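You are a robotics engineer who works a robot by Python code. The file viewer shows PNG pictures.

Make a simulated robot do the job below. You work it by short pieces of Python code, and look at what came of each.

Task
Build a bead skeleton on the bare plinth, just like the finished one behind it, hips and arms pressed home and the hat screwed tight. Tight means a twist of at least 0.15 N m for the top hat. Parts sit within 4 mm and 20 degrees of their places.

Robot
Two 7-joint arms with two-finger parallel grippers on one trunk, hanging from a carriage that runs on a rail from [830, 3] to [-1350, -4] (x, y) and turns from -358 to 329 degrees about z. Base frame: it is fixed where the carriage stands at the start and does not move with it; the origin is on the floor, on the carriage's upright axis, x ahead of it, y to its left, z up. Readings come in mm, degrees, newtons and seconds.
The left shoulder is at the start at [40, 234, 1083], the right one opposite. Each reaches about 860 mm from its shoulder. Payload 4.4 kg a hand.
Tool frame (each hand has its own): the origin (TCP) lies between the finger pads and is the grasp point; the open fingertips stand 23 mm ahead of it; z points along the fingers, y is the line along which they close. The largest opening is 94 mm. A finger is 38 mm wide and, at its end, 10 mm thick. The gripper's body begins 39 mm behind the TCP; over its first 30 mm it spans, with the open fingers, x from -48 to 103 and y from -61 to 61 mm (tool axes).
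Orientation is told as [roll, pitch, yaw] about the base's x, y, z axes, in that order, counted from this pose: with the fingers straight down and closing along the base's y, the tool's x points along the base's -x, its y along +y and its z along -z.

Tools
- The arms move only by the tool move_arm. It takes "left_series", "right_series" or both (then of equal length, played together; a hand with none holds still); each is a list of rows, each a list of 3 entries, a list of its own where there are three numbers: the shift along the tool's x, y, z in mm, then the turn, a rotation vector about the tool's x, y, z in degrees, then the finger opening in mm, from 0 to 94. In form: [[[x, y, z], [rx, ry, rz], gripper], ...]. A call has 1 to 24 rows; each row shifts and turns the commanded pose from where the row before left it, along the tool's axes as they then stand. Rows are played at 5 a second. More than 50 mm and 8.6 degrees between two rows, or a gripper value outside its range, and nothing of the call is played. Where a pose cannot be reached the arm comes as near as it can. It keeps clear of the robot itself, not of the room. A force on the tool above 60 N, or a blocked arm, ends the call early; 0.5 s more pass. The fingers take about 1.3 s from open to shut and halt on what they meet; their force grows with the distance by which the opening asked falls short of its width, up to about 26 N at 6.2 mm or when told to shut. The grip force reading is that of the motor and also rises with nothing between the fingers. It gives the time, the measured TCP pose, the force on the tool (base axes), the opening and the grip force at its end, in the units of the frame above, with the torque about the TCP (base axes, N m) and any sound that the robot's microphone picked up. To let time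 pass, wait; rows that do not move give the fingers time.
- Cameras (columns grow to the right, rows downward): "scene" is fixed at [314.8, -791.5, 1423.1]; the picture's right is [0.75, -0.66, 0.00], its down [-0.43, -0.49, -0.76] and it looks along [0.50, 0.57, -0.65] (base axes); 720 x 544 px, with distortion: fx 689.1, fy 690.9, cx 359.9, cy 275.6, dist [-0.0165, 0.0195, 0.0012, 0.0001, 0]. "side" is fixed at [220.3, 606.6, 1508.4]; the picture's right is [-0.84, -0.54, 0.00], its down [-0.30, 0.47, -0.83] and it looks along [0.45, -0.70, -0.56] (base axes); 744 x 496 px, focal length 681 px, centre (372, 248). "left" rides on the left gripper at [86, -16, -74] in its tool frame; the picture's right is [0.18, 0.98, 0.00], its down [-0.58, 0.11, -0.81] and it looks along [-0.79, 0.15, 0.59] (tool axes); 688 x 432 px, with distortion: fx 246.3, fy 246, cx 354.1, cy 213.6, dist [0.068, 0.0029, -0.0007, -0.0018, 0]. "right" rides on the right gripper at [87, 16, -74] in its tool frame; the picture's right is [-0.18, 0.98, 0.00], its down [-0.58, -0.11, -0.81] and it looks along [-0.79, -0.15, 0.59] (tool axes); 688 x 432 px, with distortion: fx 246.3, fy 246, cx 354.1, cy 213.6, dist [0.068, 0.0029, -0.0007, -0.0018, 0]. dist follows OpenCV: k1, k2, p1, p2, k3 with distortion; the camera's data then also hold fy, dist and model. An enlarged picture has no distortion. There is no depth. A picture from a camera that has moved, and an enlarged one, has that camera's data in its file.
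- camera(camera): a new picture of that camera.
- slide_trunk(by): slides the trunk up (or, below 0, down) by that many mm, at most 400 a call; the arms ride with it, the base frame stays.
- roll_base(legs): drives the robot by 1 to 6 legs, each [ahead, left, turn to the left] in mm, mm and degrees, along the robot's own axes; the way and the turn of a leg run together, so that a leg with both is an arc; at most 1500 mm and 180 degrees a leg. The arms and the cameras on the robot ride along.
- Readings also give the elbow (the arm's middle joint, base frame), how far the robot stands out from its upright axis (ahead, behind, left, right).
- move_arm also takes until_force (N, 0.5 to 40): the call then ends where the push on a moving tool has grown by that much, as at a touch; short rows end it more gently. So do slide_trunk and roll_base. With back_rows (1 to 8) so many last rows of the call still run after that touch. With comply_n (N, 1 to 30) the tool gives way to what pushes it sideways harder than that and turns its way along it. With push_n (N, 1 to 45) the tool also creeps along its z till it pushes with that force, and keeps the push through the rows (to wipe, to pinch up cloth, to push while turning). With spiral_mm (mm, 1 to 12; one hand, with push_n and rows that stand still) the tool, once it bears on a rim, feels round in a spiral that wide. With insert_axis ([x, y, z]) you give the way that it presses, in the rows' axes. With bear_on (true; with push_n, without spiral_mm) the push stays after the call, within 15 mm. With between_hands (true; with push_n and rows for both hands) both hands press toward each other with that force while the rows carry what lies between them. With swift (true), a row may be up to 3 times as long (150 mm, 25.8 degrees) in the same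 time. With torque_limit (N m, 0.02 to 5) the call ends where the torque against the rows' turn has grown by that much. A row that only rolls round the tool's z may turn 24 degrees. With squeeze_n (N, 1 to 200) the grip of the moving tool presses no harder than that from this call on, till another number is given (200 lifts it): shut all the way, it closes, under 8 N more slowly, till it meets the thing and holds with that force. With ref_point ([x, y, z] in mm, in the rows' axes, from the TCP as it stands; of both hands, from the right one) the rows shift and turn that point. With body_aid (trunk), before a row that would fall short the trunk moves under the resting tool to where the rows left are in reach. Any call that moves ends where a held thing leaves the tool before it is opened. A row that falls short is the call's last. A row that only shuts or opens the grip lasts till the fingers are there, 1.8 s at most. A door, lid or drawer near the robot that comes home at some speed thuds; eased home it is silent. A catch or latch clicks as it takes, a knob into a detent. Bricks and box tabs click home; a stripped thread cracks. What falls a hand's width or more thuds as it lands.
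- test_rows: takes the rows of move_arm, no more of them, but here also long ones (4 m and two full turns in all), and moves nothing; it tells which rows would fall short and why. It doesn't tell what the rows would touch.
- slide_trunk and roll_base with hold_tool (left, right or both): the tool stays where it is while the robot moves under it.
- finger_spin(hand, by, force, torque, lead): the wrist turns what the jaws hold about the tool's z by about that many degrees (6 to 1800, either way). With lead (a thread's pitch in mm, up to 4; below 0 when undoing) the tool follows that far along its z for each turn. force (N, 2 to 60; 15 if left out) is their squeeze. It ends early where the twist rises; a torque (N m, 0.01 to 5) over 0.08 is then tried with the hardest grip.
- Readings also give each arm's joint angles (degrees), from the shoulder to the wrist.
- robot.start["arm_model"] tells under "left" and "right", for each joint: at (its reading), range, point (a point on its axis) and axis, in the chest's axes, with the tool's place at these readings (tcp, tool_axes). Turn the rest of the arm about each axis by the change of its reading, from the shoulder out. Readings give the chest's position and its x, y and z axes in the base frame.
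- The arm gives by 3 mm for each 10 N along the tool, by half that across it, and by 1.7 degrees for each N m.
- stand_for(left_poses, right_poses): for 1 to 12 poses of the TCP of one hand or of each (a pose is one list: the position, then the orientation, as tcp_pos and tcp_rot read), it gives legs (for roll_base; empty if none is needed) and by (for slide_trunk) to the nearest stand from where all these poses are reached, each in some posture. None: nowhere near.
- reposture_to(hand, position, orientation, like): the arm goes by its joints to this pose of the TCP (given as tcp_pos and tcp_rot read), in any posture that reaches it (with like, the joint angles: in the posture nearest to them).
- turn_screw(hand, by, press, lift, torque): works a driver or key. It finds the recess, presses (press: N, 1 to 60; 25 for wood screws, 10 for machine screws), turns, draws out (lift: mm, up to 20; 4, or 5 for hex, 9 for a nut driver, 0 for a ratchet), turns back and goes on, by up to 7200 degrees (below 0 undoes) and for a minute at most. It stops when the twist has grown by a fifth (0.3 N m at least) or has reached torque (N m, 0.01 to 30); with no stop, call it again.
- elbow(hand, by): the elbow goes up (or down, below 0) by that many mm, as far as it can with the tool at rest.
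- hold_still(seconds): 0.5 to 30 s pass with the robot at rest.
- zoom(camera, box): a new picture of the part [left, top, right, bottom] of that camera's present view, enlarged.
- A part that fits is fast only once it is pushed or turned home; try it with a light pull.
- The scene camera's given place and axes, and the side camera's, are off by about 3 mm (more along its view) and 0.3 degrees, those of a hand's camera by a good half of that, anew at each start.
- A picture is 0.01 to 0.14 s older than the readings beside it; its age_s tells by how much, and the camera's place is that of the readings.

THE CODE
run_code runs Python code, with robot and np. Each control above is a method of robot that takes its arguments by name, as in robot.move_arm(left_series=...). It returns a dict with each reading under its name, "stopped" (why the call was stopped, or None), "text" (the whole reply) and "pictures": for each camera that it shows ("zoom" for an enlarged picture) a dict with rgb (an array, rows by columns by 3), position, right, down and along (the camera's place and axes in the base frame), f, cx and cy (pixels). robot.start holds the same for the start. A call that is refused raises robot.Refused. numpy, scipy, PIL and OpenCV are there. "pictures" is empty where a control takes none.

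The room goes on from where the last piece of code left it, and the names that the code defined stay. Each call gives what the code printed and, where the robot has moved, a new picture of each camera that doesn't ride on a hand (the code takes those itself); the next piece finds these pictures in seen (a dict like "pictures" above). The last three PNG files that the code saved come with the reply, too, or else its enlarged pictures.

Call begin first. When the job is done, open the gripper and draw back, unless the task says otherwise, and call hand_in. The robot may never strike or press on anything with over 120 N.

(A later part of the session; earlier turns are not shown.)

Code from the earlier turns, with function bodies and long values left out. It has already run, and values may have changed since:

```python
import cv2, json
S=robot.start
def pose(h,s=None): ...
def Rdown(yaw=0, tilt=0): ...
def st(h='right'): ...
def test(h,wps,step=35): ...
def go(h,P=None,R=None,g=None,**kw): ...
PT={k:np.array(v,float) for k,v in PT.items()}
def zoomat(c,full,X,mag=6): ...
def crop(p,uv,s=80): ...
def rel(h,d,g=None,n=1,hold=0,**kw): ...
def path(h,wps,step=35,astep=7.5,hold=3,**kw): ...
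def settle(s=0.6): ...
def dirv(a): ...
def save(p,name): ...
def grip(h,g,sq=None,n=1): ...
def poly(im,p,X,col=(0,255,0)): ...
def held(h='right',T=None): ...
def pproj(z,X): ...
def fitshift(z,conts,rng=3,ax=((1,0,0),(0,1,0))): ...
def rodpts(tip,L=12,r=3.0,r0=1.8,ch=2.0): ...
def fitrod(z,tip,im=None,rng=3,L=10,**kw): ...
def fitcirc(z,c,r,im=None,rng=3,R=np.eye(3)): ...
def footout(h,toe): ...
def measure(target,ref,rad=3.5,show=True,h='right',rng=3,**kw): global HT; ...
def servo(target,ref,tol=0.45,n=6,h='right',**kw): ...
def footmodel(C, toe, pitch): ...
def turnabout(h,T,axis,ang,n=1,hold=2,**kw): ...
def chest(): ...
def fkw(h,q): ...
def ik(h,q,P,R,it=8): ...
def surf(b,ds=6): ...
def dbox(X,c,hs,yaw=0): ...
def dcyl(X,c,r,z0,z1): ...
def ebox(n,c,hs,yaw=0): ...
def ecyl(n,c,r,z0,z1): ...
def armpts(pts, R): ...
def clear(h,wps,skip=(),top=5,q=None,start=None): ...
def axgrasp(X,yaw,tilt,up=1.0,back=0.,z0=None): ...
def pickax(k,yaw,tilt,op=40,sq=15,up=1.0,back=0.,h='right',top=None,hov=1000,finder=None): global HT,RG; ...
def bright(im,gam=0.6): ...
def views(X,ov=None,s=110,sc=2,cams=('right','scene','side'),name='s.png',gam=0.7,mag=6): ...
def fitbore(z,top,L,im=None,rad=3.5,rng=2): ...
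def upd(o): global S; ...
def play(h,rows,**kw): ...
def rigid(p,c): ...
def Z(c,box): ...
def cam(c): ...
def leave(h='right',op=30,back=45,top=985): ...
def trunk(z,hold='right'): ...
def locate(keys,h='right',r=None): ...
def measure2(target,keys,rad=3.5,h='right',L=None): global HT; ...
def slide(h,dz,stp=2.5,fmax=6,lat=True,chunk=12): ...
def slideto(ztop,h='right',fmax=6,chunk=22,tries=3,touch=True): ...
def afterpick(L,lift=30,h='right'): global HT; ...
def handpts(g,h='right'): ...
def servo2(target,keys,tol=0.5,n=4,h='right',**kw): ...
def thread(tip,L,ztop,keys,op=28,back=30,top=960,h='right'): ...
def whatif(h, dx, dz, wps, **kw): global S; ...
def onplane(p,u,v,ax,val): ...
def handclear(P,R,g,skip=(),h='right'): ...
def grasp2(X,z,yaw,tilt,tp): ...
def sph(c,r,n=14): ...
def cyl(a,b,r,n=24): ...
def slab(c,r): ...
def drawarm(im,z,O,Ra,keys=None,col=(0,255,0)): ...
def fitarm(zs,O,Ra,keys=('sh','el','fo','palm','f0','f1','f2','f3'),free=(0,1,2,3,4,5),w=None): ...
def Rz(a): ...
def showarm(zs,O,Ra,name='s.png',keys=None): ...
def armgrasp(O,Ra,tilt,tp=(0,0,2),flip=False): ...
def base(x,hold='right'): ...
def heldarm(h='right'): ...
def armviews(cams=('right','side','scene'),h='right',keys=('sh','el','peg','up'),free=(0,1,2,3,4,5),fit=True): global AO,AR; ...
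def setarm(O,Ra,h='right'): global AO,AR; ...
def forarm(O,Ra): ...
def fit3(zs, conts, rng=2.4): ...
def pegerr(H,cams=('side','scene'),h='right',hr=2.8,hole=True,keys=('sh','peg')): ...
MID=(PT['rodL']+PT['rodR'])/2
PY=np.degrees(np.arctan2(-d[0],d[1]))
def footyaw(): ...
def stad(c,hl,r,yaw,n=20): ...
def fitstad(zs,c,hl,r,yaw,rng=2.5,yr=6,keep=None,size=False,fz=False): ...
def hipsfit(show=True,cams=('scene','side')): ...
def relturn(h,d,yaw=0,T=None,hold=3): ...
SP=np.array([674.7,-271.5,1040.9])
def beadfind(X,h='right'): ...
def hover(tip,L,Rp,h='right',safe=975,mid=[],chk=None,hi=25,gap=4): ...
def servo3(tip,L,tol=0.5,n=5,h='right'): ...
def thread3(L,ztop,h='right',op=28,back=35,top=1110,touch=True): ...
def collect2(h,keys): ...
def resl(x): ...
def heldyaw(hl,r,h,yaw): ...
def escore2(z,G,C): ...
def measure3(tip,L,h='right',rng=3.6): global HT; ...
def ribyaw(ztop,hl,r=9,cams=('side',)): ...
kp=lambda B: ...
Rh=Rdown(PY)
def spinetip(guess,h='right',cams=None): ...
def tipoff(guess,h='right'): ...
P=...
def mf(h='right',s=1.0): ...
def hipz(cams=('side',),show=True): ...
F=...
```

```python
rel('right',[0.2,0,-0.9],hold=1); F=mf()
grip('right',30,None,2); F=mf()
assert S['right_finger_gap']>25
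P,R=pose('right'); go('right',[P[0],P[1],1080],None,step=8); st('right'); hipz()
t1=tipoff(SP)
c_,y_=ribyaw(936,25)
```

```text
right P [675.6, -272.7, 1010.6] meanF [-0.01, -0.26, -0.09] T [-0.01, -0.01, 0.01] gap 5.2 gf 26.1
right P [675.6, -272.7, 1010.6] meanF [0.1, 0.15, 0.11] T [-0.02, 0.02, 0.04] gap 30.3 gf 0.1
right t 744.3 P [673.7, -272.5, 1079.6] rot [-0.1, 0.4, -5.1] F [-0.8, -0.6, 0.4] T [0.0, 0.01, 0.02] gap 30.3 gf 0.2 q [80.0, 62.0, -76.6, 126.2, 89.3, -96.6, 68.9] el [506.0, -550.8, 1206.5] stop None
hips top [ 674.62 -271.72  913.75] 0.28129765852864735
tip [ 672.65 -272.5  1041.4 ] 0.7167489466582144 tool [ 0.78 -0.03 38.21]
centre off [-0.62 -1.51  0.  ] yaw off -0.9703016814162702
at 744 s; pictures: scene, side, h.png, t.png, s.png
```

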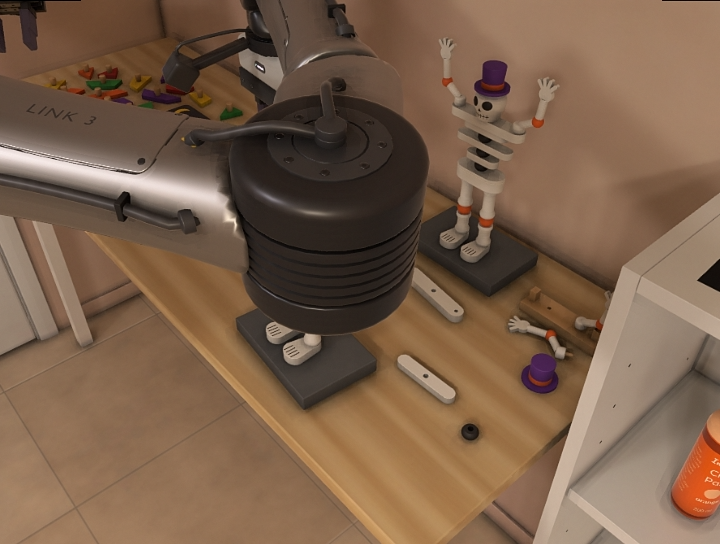

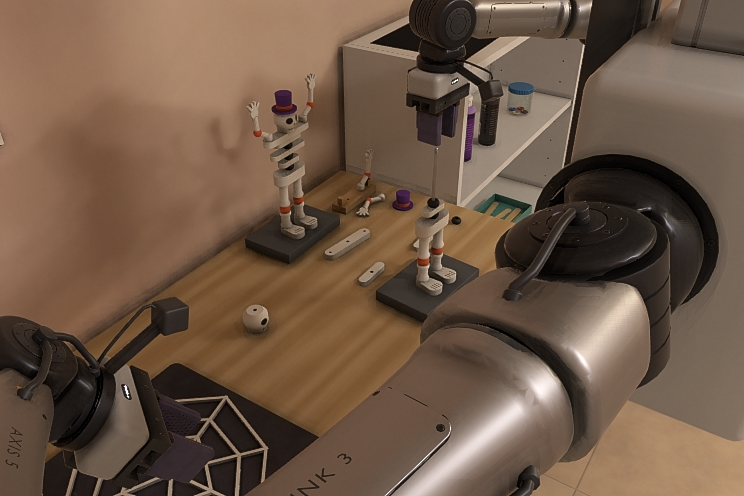

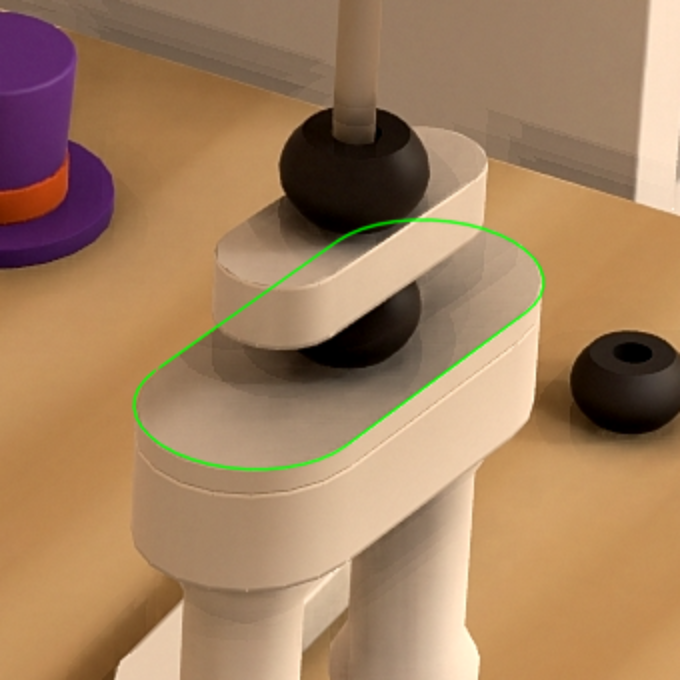

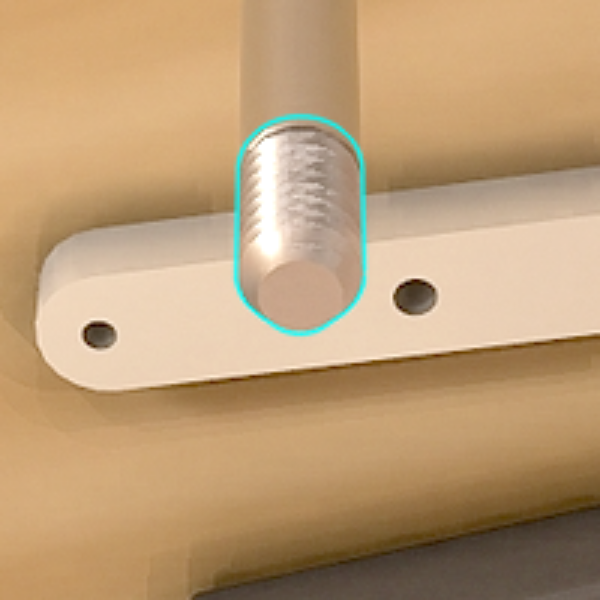

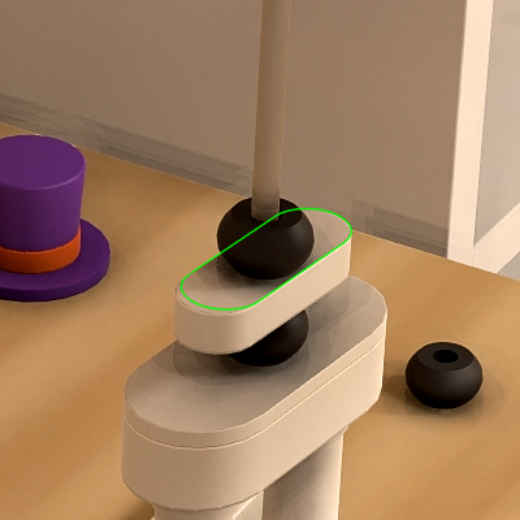

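```python
z=zoomat('side',cam('side'),np.array([988,-279,975.]),4); save(bright(z['rgb'],.8),'m.png')
X=PT['ribL']
for yaw,tilt in((-88.2,45),(-88.2,35)):
  Pg,Rg=axgrasp(X,yaw,tilt,-1.5,0)
  w=[([Pg[0],Pg[1],1080],Rg,32),(Pg,Rg,32)]
  for dx,dz in((0,0),(0,100),(-80,0),(-80,100)):
    print(yaw,tilt,dx,dz); whatif('right',dx,dz,w,skip=('table','ribL'))
```

```text
-88.2 45 0 0
ikerr 0.3 q [ 48.  55. -78.  60. 131. -66.  68.] el [ 485. -524. 1078.] [('wrist/shelf', 3), ('finger/spine2', 17), ('body/bk3', 19), ('fore/shelf', 20), ('finger/plinth', 27)]
-88.2 45 0 100
ikerr 0.1 q [ 43.  38. -75.  27. 133. -73.  51.] el [ 525. -438. 1109.] [('wrist/shelf', 5), ('finger/spine2', 17), ('body/bk3', 19), ('fore/shelf', 20), ('finger/plinth', 27)]
-88.2 45 -80 0
ikerr 0.3 q [ 54.  36. -71.  24. 125. -82.  60.] el [ 490. -429. 1055.] [('wrist/shelf', 4), ('finger/spine2', 17), ('body/bk3', 19), ('fore/shelf', 20), ('finger/plinth', 27)]
-88.2 45 -80 100
ikerr 1258.5 q [ -23.  147.   63.    2. -164. -115.  171.] el [ 365. -415. 1631.] [('wrist/shelf', 5), ('finger/spine2', 17), ('body/bk3', 19), ('fore/shelf', 20), ('finger/plinth', 27)]
-88.2 35 0 0
ikerr 0.3 q [ 50.  57. -80.  68. 119. -60.  79.] el [ 482. -533. 1090.] [('finger/spine2', 16), ('finger/plinth', 23), ('wrist/shelf', 27), ('body/bk3', 33), ('body/ribL', 36)]
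-88.2 35 0 100
ikerr 0.0 q [ 43.  44. -76.  44. 122. -61.  64.] el [ 507. -472. 1125.] [('finger/spine2', 16), ('finger/plinth', 23), ('wrist/shelf', 28), ('body/bk3', 33), ('body/ribL', 36)]
-88.2 35 -80 0
ikerr 0.3 q [ 54.  42. -73.  41. 116. -72.  72.] el [ 470. -463. 1065.] [('finger/spine2', 16), ('finger/plinth', 23), ('wrist/shelf', 27), ('body/bk3', 33), ('body/ribL', 36)]
-88.2 35 -80 100
ikerr 1185.1 q [ 170.  121.  110.   61. -164.  -12.   85.] el [ 196. -539. 1115.] [('finger/spine2', 16), ('finger/plinth', 23), ('wrist/shelf', 28), ('body/bk3', 33), ('body/ribL', 36)]
at 744 s; pictures: m.png
```

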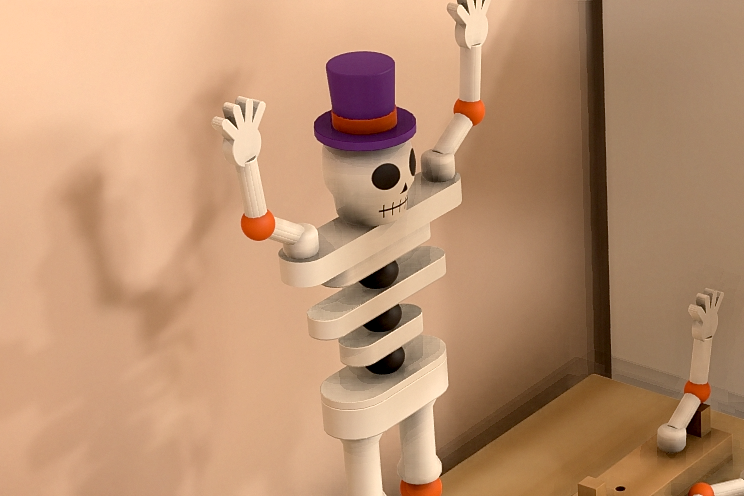

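```python
X=PT['ribL']; P,R=pose('right')
for tilt,back in((35,10),(38,6)):
    Pg,Rg=axgrasp(X,-88.2,tilt,-1.5,back); HT_=Rg.T@(X-Pg); Rf=Rdown(-90+PY,tilt)
    w=[([P[0],P[1],1100],R,32),([Pg[0],Pg[1],1100],Rg,32),(Pg,Rg,32)]
    clear('right',w,skip=('table','ribL'))
    w2=w+[([Pg[0],Pg[1],1100],Rg,18),(SP+[0,0,30]-Rf@HT_,Rf,18),(np.array([SP[0],SP[1],958])-Rf@HT_,Rf,18)]
    r=clear('right',w2,skip=('table','ribL','spine2'),top=8); print(test('right',w2))
```

```text
ikerr 0.3 q [ 50.  57. -80.  66. 120. -61.  77.] el [ 482. -533. 1091.] [('wrist/shelf', 17), ('body/bk3', 30), ('finger/plinth', 32), ('body/ribL', 36), ('fore/shelf', 36)]
ikerr 0.3 q [ 64.  74. -82. 120. 101. -53. 131.] el [ 427. -585. 1178.] [('finger/stack2', 1), ('body/spine2', 7), ('finger/stack', 11), ('wrist/shelf', 17), ('body/bk3', 30), ('finger/plinth', 32), ('finger/hips2', 33), ('body/ribL', 36)]
every row is in reach
ikerr 0.3 q [ 49.  57. -80.  65. 124. -62.  75.] el [ 483. -531. 1088.] [('wrist/shelf', 14), ('body/bk3', 27), ('finger/plinth', 30), ('fore/shelf', 32), ('body/ribL', 34)]
ikerr 0.3 q [ 63.  74. -82. 119. 104. -51. 128.] el [ 425. -586. 1177.] [('finger/stack2', 0), ('body/spine2', 6), ('finger/stack', 11), ('wrist/shelf', 14), ('body/bk3', 27), ('finger/plinth', 30), ('fore/shelf', 32), ('finger/hips2', 33)]
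every row is in reach
at 744 s; pictures: scene, side
```

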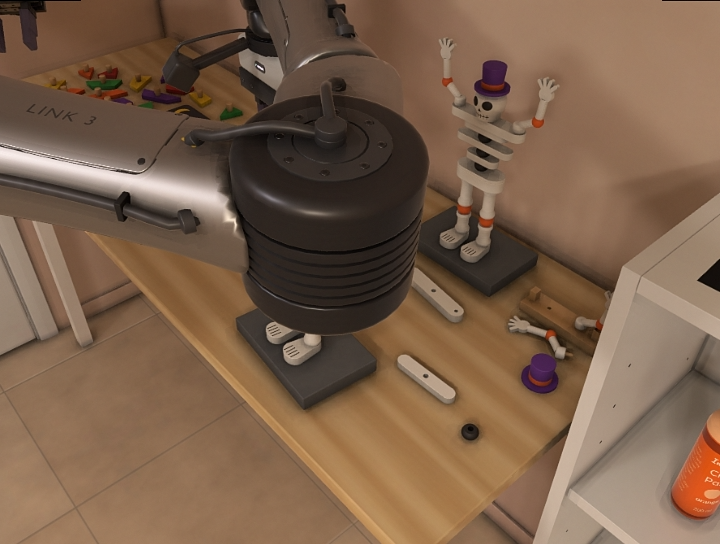

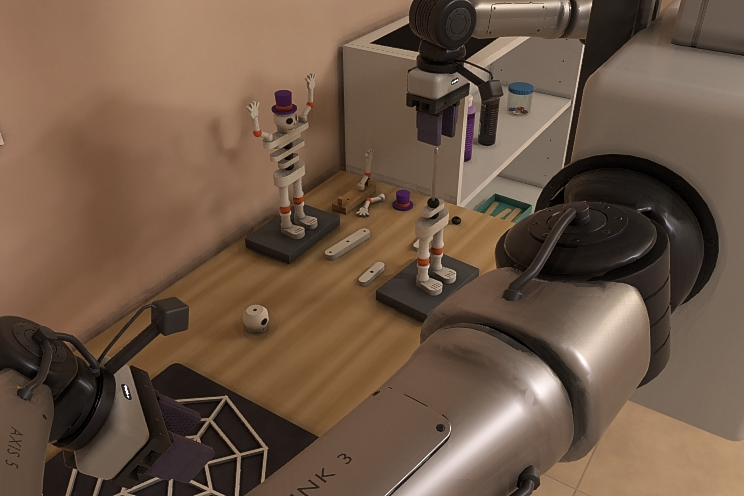

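```python
X=PT['ribL']; P,R=pose('right'); Pg,Rg=axgrasp(X,-88.2,35,-1.5,10)
path('right',[([P[0],P[1],1105],R,32)],step=15)
path('right',[([Pg[0]-20,Pg[1],1100],Rg,32),([Pg[0]-20,Pg[1],950],Rg,32),(Pg+[-15,0,90],Rg,32)],step=25); st('right')
r=clear('right',[(Pg+[0,0,25],Rg,32),(Pg,Rg,32)],skip=('table','ribL'))
```

```text
pos err [-1.49 -3.38  1.14]
right t 750.4 P [743.4, -417.0, 877.4] rot [0.1, 35.1, -88.2] F [-0.2, -0.3, 0.1] T [0.01, 0.0, 0.04] gap 32.2 gf 0.1 q [56.6, 67.2, -80.8, 82.4, 118.6, -62.8, 87.7] el [450.8, -565.6, 1140.7] stop None
ikerr 0.0 q [ 51.  58. -81.  66. 121. -60.  77.] el [ 482. -533. 1094.] [('wrist/shelf', 18), ('body/bk3', 30), ('finger/plinth', 32), ('body/ribL', 36), ('fore/shelf', 36)]
at 750 s; pictures: scene, side
```

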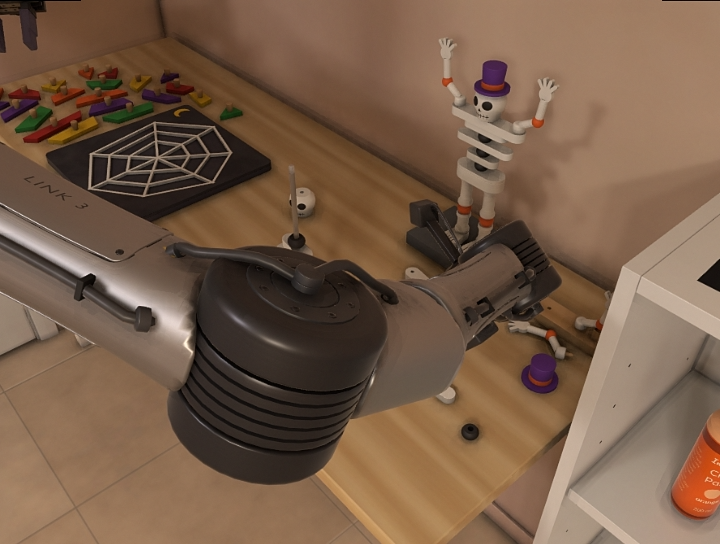

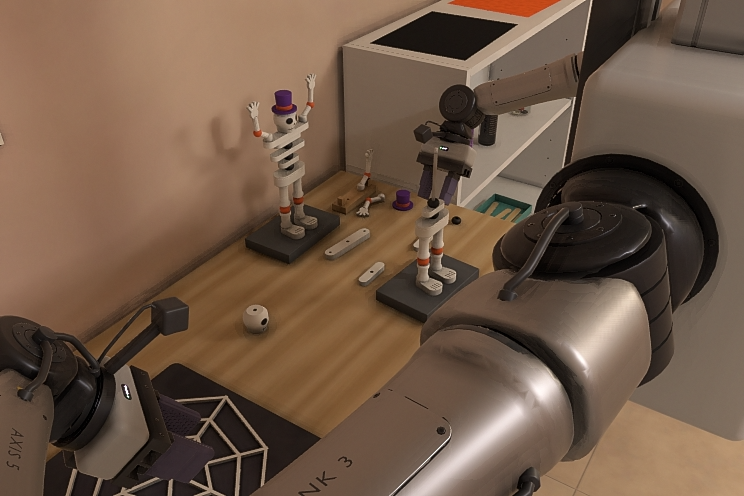

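```python
pickax('ribL',-88.2,35,op=32,sq=20,up=-1.5,back=10,h='right',hov=860)
assert 14<S['right_finger_gap']<20
afterpick(10); st('right'); save(cam('right'),'c.png')
```

```text
pos err [ 2.11  1.42 -0.38]
right t 751.7 P [754.8, -421.8, 812.9] rot [0.1, 35.2, -88.2] F [-0.1, -0.1, 0.0] T [0.02, 0.01, 0.03] gap 32.2 gf 0.0 q [51.6, 59.9, -80.0, 70.3, 119.8, -61.6, 80.0] el [474.0, -542.0, 1105.2] stop None
seen [-2.4 -0.9  0. ]
pos err [-2.19  1.62  0.64]
seen [ 0.4 -1.4  0. ]
STOPPED stopped in row 3 (right hand): t
right t 755.1 P [756.1, -421.3, 790.2] rot [0.3, 34.9, -88.2] F [-0.8, 1.3, -0.4] T [0.0, -0.01, 0.03] gap 32.3 gf 0.1 q [49.6, 57.8, -79.6, 67.0, 119.8, -60.5, 77.7] el [479.4, -535.8, 1092.6] stop None
right t 756.7 P [756.1, -421.3, 790.2] rot [0.3, 34.9, -88.2] F [0.1, 0.5, 0.2] T [0.01, -0.01, 0.01] gap 17.0 gf 18.5 q [49.6, 57.8, -79.6, 67.0, 119.8, -60.5, 77.7] el [479.4, -535.8, 1092.6] stop None
HT [-5.09  0.05 20.74] 0.44961823299742676
shift [ 0.05 -0.05  0.  ] bore [ -1.3  -1.8 -10. ] (np.float64(0.5783750938860094), np.float64(0.5794940700633693))
right t 758.2 P [756.5, -420.3, 820.5] rot [0.3, 34.9, -88.2] F [0.2, -0.1, -0.3] T [-0.02, 0.0, 0.03] gap 17.0 gf 18.7 q [51.5, 60.8, -79.1, 72.1, 118.6, -61.7, 81.6] el [469.9, -543.4, 1111.0] stop None
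at 758 s; pictures: scene, side, z.png, b.png, c.png
```

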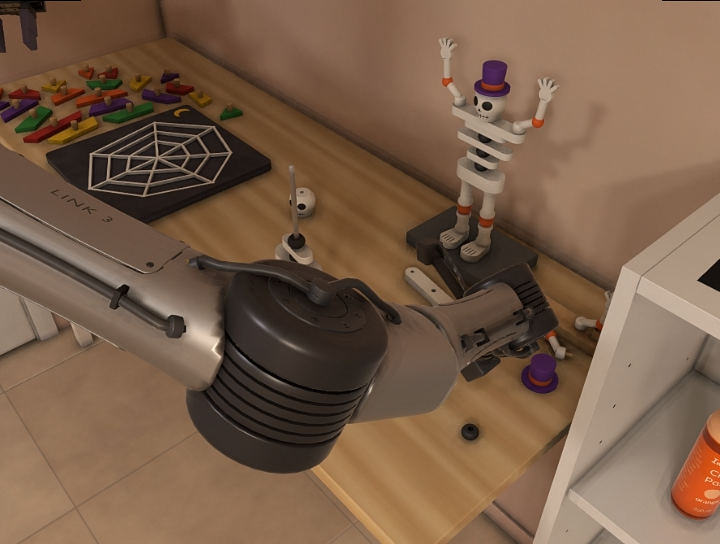

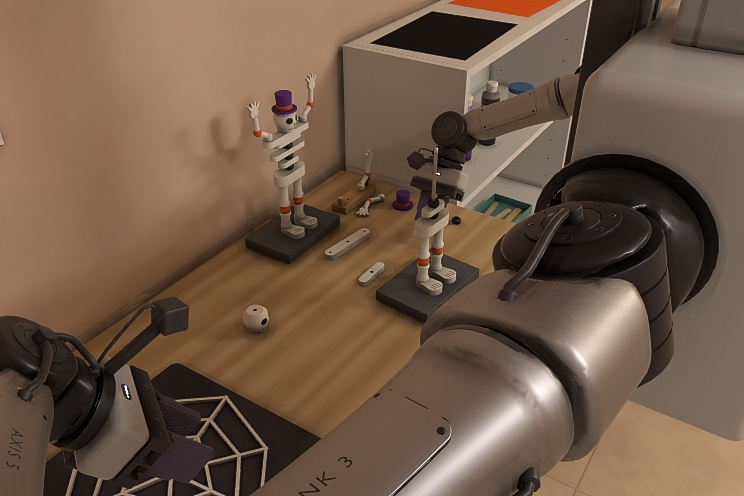

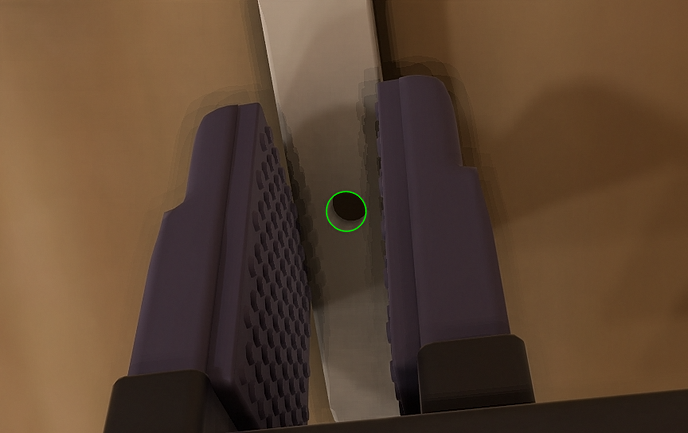

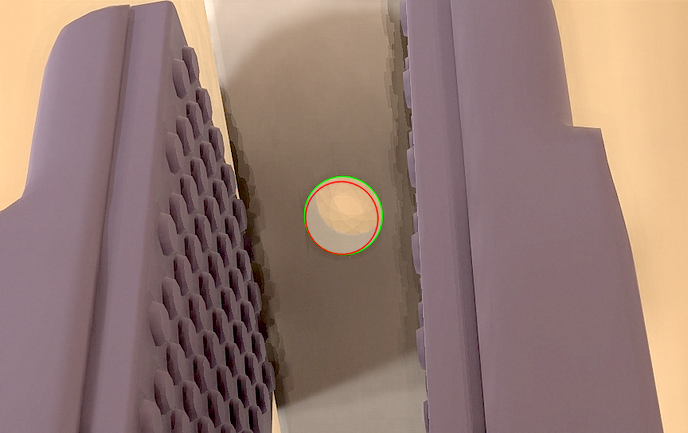

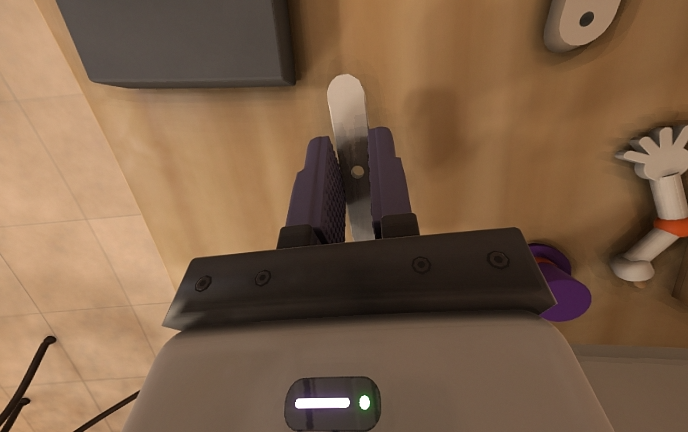

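```python
Rf=Rdown(-90+PY,35)
P,R=pose('right')
w=[([P[0]-12,P[1],900],R,None),([P[0]-12,P[1],1110],R,None)]
r=clear('right',w,skip=('table',)); assert min(r.values())>10
path('right',w,step=25)
hover(SP,10,Rf,h='right',safe=1110)
e=measure3(SP,10,'right')
```

```text
ikerr 0.3 q [ 75.  75. -70.  94. 120. -85. 107.] el [ 428. -588. 1213.] [('wrist/shelf', 20), ('fore/shelf', 38), ('finger/plinth', 57), ('body/shelf', 71), ('finger/bk3', 77)]
ikerr 0.0 q [ 70.  75. -72. 124. 108. -64. 138.] el [ 423. -589. 1202.] [('body/spine2', 69), ('finger/stack2', 98), ('finger/stack', 110), ('cam/spine2', 131), ('finger/hips2', 132)]
every row is in reach
right t 765.1 P [672.4, -278.6, 1075.0] rot [0.0, 35.0, -95.5] F [-0.1, 0.8, 0.4] T [0.0, 0.01, 0.01] gap 17.0 gf 18.1 q [69.3, 75.7, -71.4, 123.7, 107.6, -64.2, 137.9] el [420.8, -584.9, 1203.7] stop None
tip off [-1.85 -1.5 ] 0.076 hole [0. 0.] ERR [ -0.38  -2.03 -13.69]
at 765 s; pictures: scene, side, z.png
```

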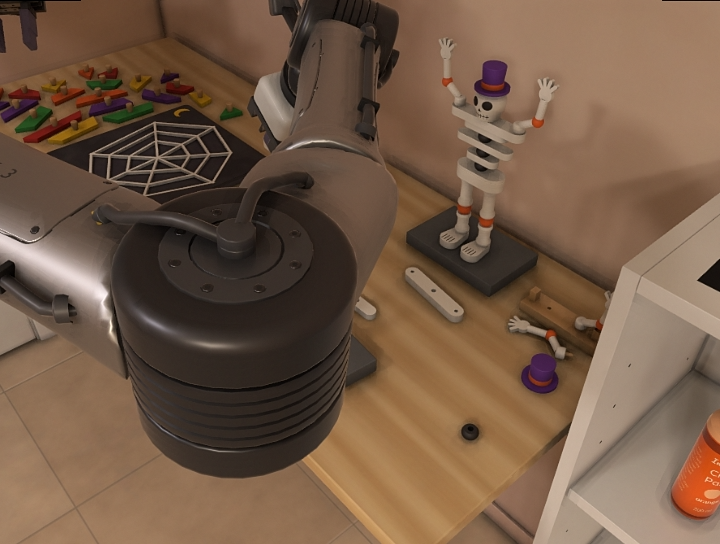

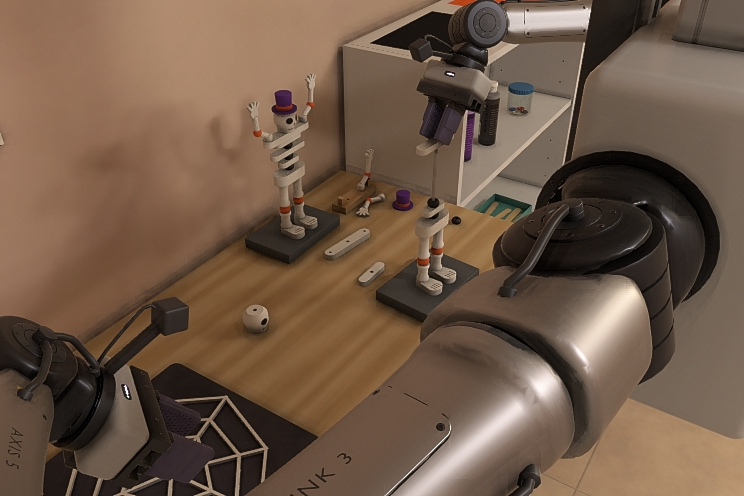

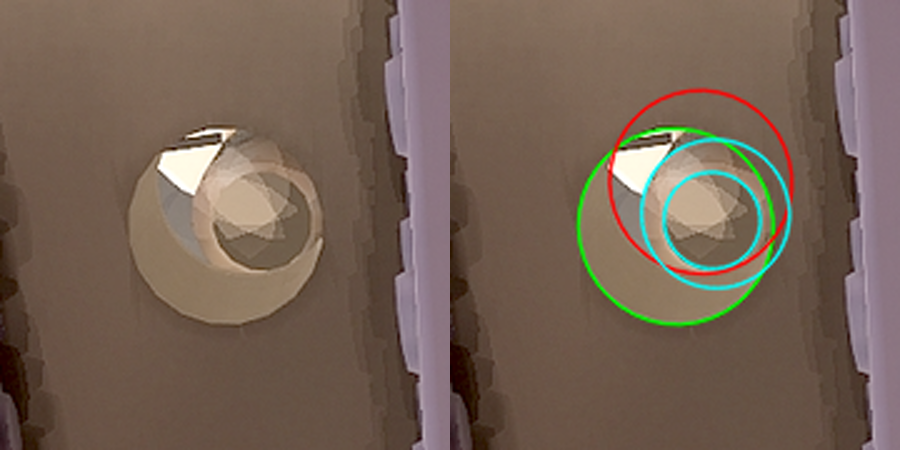

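```python
ok=thread3(10,958,h='right',op=None); st('right'); print(held('right'))
```

```text
tip off [-1.85 -1.5 ] 0.076 hole [0. 0.] ERR [ -0.38  -2.03 -13.69]
tip off [-0.7 -2. ] 0.101 hole [0. 0.] ERR [  0.67  -0.83 -15.79]
tip off [ 0.2  -1.05] 0.092 hole [0. 0.] ERR [  0.07  -0.08 -14.59]
[ 674.2 -272.  1039.4] [-0.9  0.  -0.4] [0.02, -0.01, 0.01] 
[ 674.6 -271.4 1018.9] [0.1, 0.4, 0.0] [0.0, 0.02, -0.01] 
[ 673.1 -271.5  995.6] [-0.2, 0.0, -0.1] [-0.01, -0.01, -0.01] 
[ 673.6 -272.5  975.2] [0.0, 0.1, 0.4] [0.01, -0.02, -0.02] 
[ 674.5 -273.8  962.7] [0.5, -0.1, -0.3] [-0.03, -0.02, 0.0] 
STOPPED stopped in row 7 (right hand): t
[ 674.1 -272.4  958.1] [-0.4, -0.1, 1.7] [0.0, 0.03, 0.04] STOP
threaded True
right t 782.6 P [673.3, -280.0, 978.0] rot [0.0, 35.0, -95.5] F [-0.4, -0.1, 1.7] T [0.0, 0.03, 0.04] gap 17.0 gf 17.8 q [62.3, 73.9, -79.9, 119.9, 100.9, -53.4, 131.6] el [424.3, -583.4, 1176.0] stop None
[ 674.13 -272.37  958.09]
at 783 s; pictures: scene, side, z.png
```

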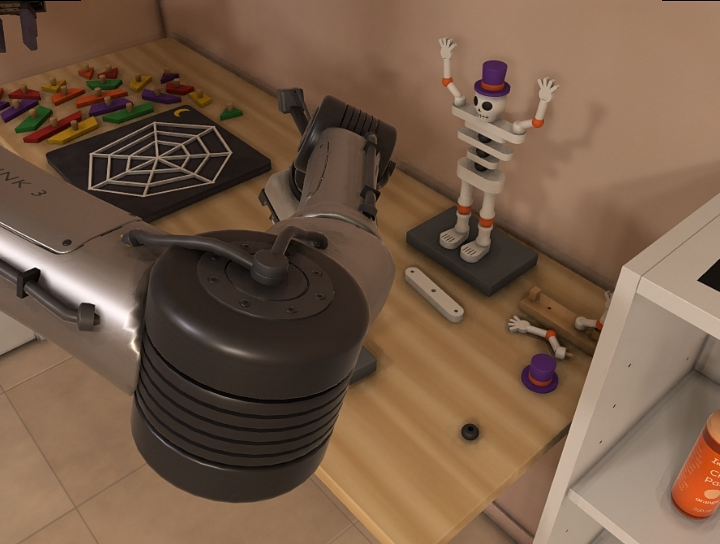

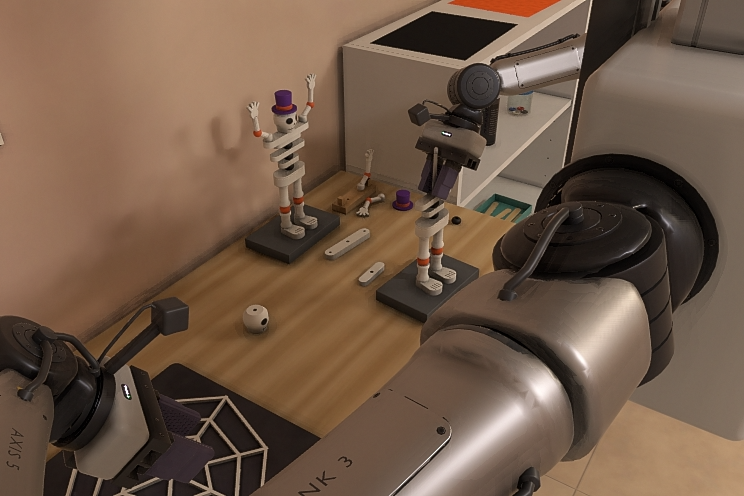

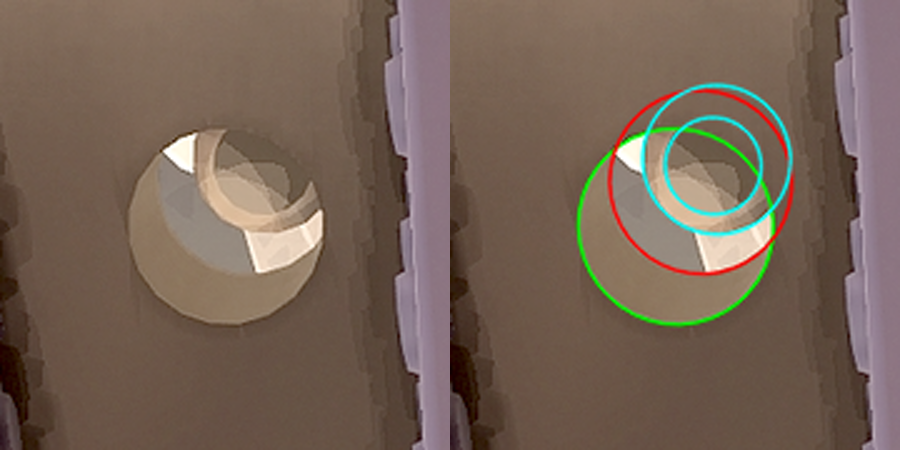

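```python
assert ok
rel('right',[0,0,0.4],hold=1)
leave('right',op=32,back=40,top=1110); st('right')
c_,y_=ribyaw(958,46); hipz()
ebox('stack3',[SP[0],SP[1],953],[9,46,5],PY)
```

```text
pos err [1.6 1.6 1.4]
right t 786.8 P [669.3, -303.9, 1108.6] rot [0.0, 34.9, -95.0] F [-0.7, -0.3, 0.1] T [0.01, 0.03, 0.04] gap 31.8 gf 0.0 q [72.5, 79.0, -69.2, 122.5, 113.4, -69.1, 134.6] el [405.1, -595.2, 1216.9] stop None
centre off [-0.35  0.54  0.  ] yaw off 0.5338875996909458
hips top [ 674.57 -271.72  913.8 ] 0.2884311108471249
at 787 s; pictures: scene, side, s.png, h.png
```

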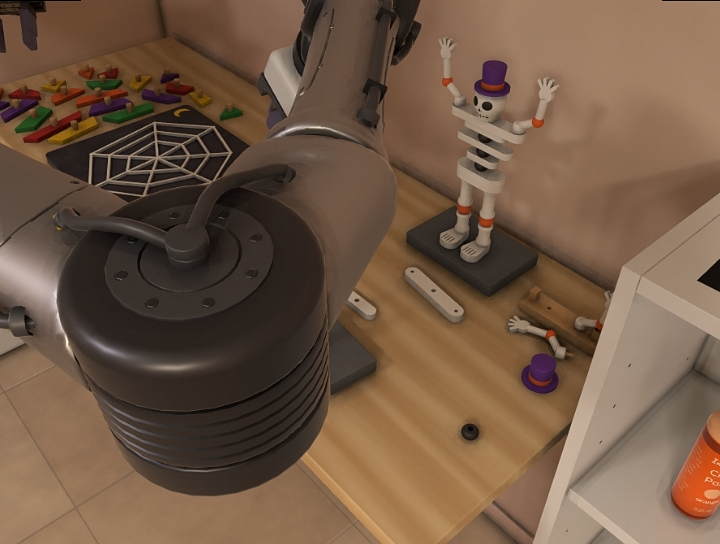

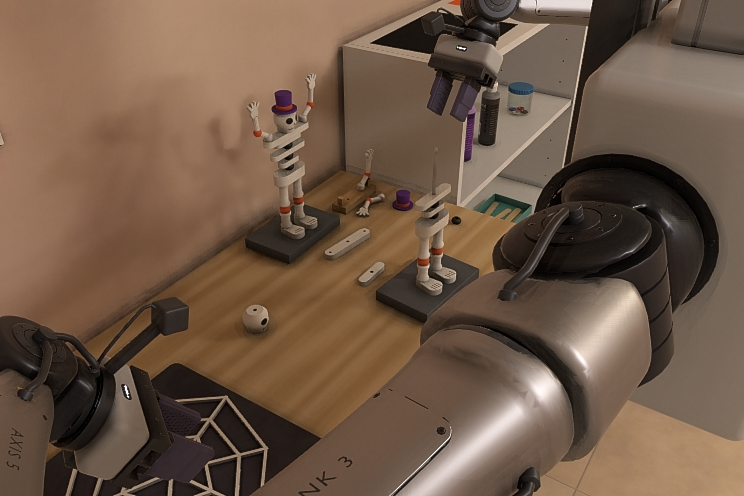

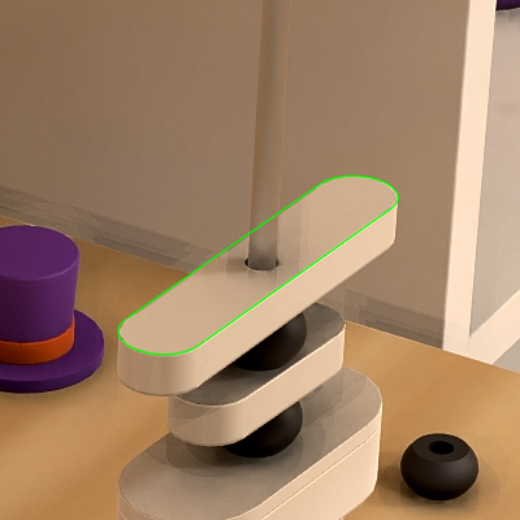

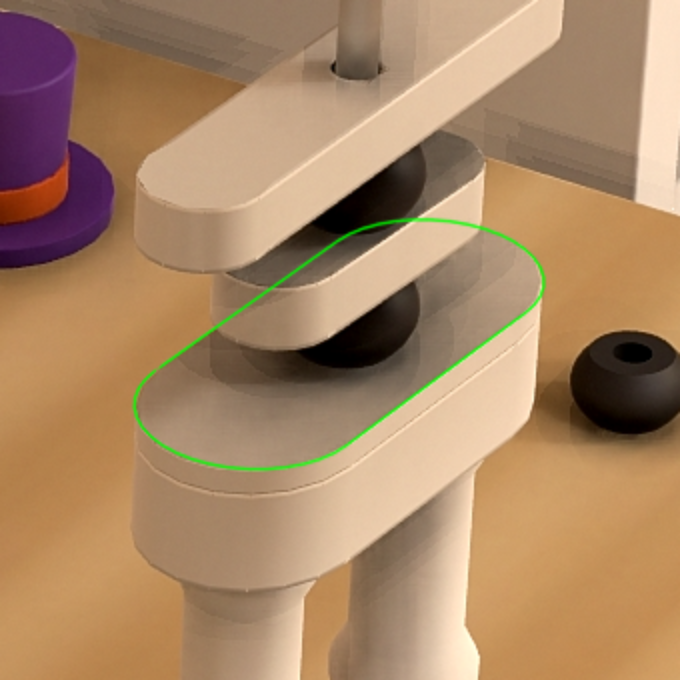

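```python
X=PT['bk3']; P,R=pose('right')
for yaw,tilt,back in((-125,42,2),(-135,42,2),(-115,42,2)):
    Pg,Rg=axgrasp(X,yaw,tilt,0,back); HT_=Rg.T@(X-Pg); Rf=Rdown(-90+PY,tilt)
    w=[([Pg[0]-30,Pg[1],1110],Rg,36),([Pg[0]-30,Pg[1],900],Rg,36),(Pg+[0,0,30],Rg,36),(Pg,Rg,36)]
    clear('right',w,skip=('table','bk3'))
    w2=w+[([Pg[0]-30,Pg[1],900],Rg,20),([Pg[0]-30,Pg[1],1110],Rg,20),(SP+[0,0,30]-Rf@HT_,Rf,20),(np.array([SP[0],SP[1],970])-Rf@HT_,Rf,20)]
    r=clear('right',w2,skip=('table','bk3','spine2'),top=8); print(test('right',w2))
```

```text
ikerr 0.0 q [ 45.  69. -85.  70. 147. -39.  82.] el [ 422. -571. 1120.] [('body/table', 35), ('body/shelf', 37), ('body/bk3', 48), ('wrist/shelf', 49), ('finger/shelf', 53)]
ikerr 0.3 q [ 61.  75. -79. 119. 109. -50. 125.] el [ 418. -587. 1179.] [('finger/stack3', 1), ('body/spine2', 8), ('finger/stack2', 10), ('finger/stack', 22), ('body/table', 35), ('body/shelf', 37), ('body/stack3', 42), ('finger/hips2', 44)]
every row is in reach
ikerr 0.0 q [ 44.  71. -85.  75. 147. -28.  90.] el [ 412. -577. 1127.] [('body/table', 35), ('body/shelf', 43), ('body/bk3', 48), ('finger/shelf', 59), ('finger/spine2', 59)]
ikerr 0.3 q [ 62.  75. -80. 119. 109. -49. 125.] el [ 418. -587. 1179.] [('finger/stack3', 1), ('body/spine2', 8), ('finger/stack2', 10), ('finger/stack', 22), ('body/table', 35), ('body/stack3', 42), ('body/shelf', 43), ('finger/hips2', 44)]
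every row is in reach
ikerr 0.0 q [ 46.  66. -83.  64. 144. -49.  76.] el [ 435. -563. 1112.] [('body/shelf', 27), ('wrist/shelf', 32), ('body/table', 35), ('finger/shelf', 46), ('fore/shelf', 47)]
ikerr 0.3 q [ 61.  75. -78. 119. 109. -50. 125.] el [ 418. -587. 1178.] [('finger/stack3', 1), ('body/spine2', 8), ('finger/stack2', 10), ('finger/stack', 22), ('body/shelf', 27), ('wrist/shelf', 32), ('body/table', 35), ('body/stack3', 42)]
every row is in reach
at 787 s; pictures: scene, side
```

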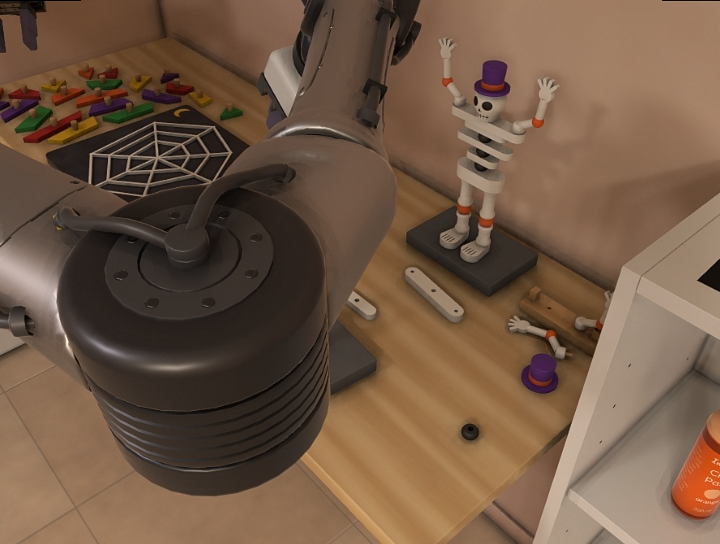

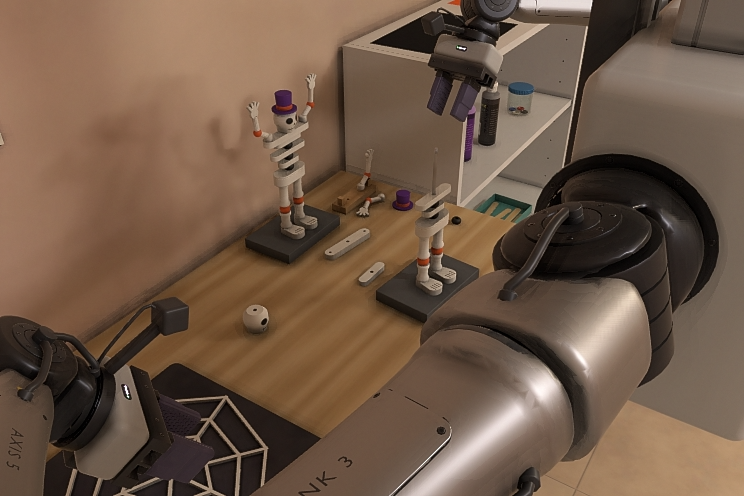

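```python
Pg,Rg=axgrasp(PT['bk3'],-122,44,0,0.5)
w=[([Pg[0]-30,Pg[1],1110],Rg,36),([Pg[0]-30,Pg[1],900],Rg,36)]
r=clear('right',w+[(Pg,Rg,36)],skip=('table','bk3')); assert min(r.values())>15
path('right',w,step=25); st('right')
pickax('bk3',-122,44,op=36,sq=15,up=-0.3,back=0.5,h='right',hov=850,finder=beadfind)
assert 16<S['right_finger_gap']<22
afterpick(12); st('right')
```

```text
ikerr 0.0 q [ 45.  68. -85.  67. 150. -42.  77.] el [ 426. -568. 1116.] [('body/table', 32), ('body/shelf', 34), ('wrist/shelf', 45), ('body/bk3', 47), ('finger/shelf', 50)]
pos err [-1.32 -0.89  1.3 ]
right t 791.1 P [707.0, -505.2, 898.7] rot [0.0, 44.1, -122.2] F [-0.1, 0.1, 0.1] T [-0.01, 0.01, -0.01] gap 35.8 gf 0.1 q [53.1, 82.5, -85.3, 87.8, 141.1, -41.5, 91.1] el [370.1, -598.4, 1188.7] stop None
pos err [3.08 1.91 0.04]
right t 792.5 P [732.6, -508.0, 815.7] rot [0.0, 44.1, -122.2] F [-0.1, 0.8, 0.0] T [0.02, 0.0, 0.01] gap 35.8 gf 0.2 q [45.8, 70.8, -83.1, 71.6, 147.2, -42.3, 80.3] el [415.3, -577.1, 1133.3] stop None
seen [-0.9 -1.7  0. ]
pos err [-2.22 -2.09 -1.16]
seen [-0.3  -0.95  0.  ]
right t 795.6 P [735.0, -508.6, 789.8] rot [0.0, 44.0, -121.7] F [0.1, -0.4, 0.2] T [-0.01, -0.01, 0.03] gap 35.8 gf 0.0 q [41.8, 67.4, -79.6, 66.5, 147.2, -43.8, 77.5] el [425.6, -566.5, 1113.1] stop None
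right t 798.8 P [735.0, -508.5, 789.7] rot [-0.3, 43.6, -121.8] F [-0.7, 0.8, 0.2] T [-0.02, 0.0, -0.01] gap 19.2 gf 15.4 q [42.0, 67.4, -79.8, 66.6, 146.8, -43.6, 78.0] el [425.3, -569.1, 1110.4] stop None
HT [-9.52 -0.03 14.96] 0.3171781957837726
shift [ 0.   -0.05  0.  ] bore [ -0.05   0.   -12.  ] (np.float64(0.6001562272286134), np.float64(0.8127718912414473))
right t 800.3 P [734.2, -508.0, 820.5] rot [-0.3, 43.6, -121.8] F [0.2, -0.1, -0.2] T [-0.04, 0.0, 0.05] gap 19.1 gf 15.2 q [44.3, 70.9, -79.9, 71.9, 144.2, -43.3, 82.4] el [412.1, -577.6, 1132.0] stop None
at 800 s; pictures: scene, side, z.png, b.png
```

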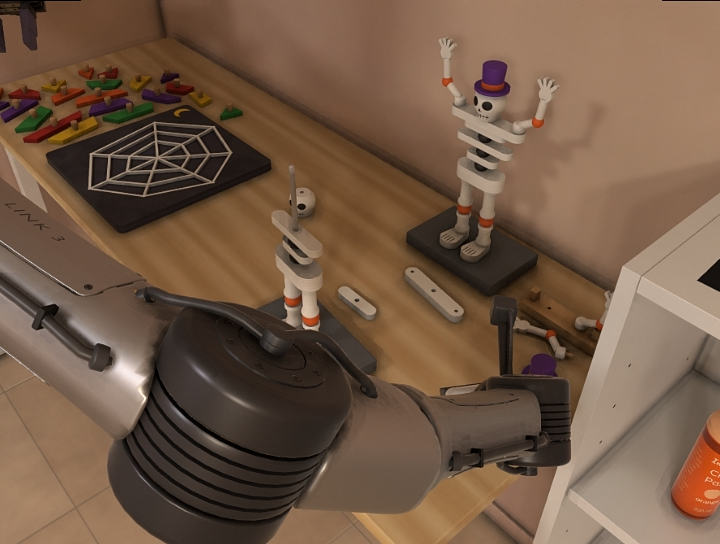

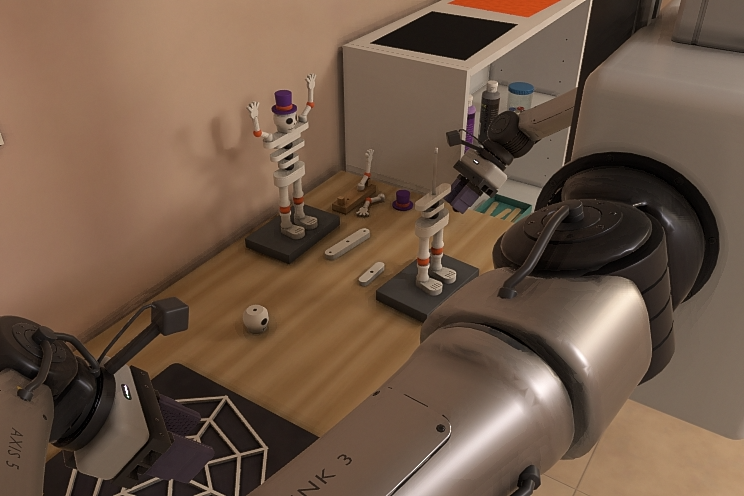

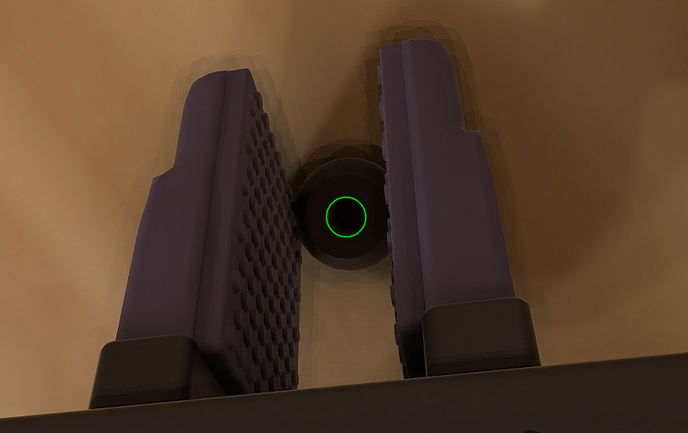

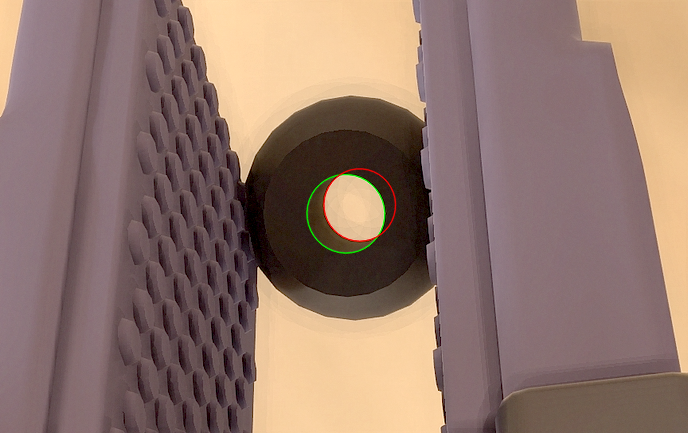

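```python
Rf=Rdown(-90+PY,43.7)
P,R=pose('right')
w=[([P[0]-30,P[1],900],R,None),([P[0]-30,P[1],1110],R,None)]
r=clear('right',w,skip=('table',)); assert min(r.values())>10
path('right',w,step=25)
hover(SP,12,Rf,h='right',safe=1100)
e=servo3(SP,12,h='right')
```

```text
ikerr 0.3 q [ 65.  93. -67.  99. 128. -63. 118.] el [ 321. -609. 1241.] [('body/shelf', 39), ('wrist/shelf', 53), ('finger/shelf', 63), ('cam/shelf', 64), ('fore/shelf', 67)]
ikerr 0.3 q [ 60.  77. -64. 122. 114. -59. 131.] el [ 410. -591. 1190.] [('body/spine2', 63), ('finger/stack3', 87), ('body/shelf', 94), ('finger/stack2', 97), ('finger/shelf', 105)]
every row is in reach
right t 807.8 P [674.3, -274.2, 1074.5] rot [0.2, 43.8, -95.3] F [0.2, 0.4, -0.2] T [0.01, 0.0, -0.01] gap 19.1 gf 15.6 q [62.0, 77.0, -65.5, 122.7, 114.7, -58.7, 131.1] el [408.4, -594.5, 1189.9] stop None
tip off [-0.3 -1.1] 0.107 hole [0. 0.] ERR [ -0.27  -1.83 -15.71]
tip off [ 0.05 -0.6 ] 0.200 hole [0. 0.] ERR [ -0.32  -0.43 -15.71]
tip off [-0.  -0.6] 0.194 hole [0. 0.] ERR [ -0.37  -0.53 -15.61]
tip off [-0.   -0.55] 0.197 hole [0. 0.] ERR [ -0.37  -0.48 -15.61]
tip off [-1.7  -0.35] 0.138 hole [0. 0.] ERR [  0.33   0.32 -15.41]
at 811 s; pictures: scene, side, z.png
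```

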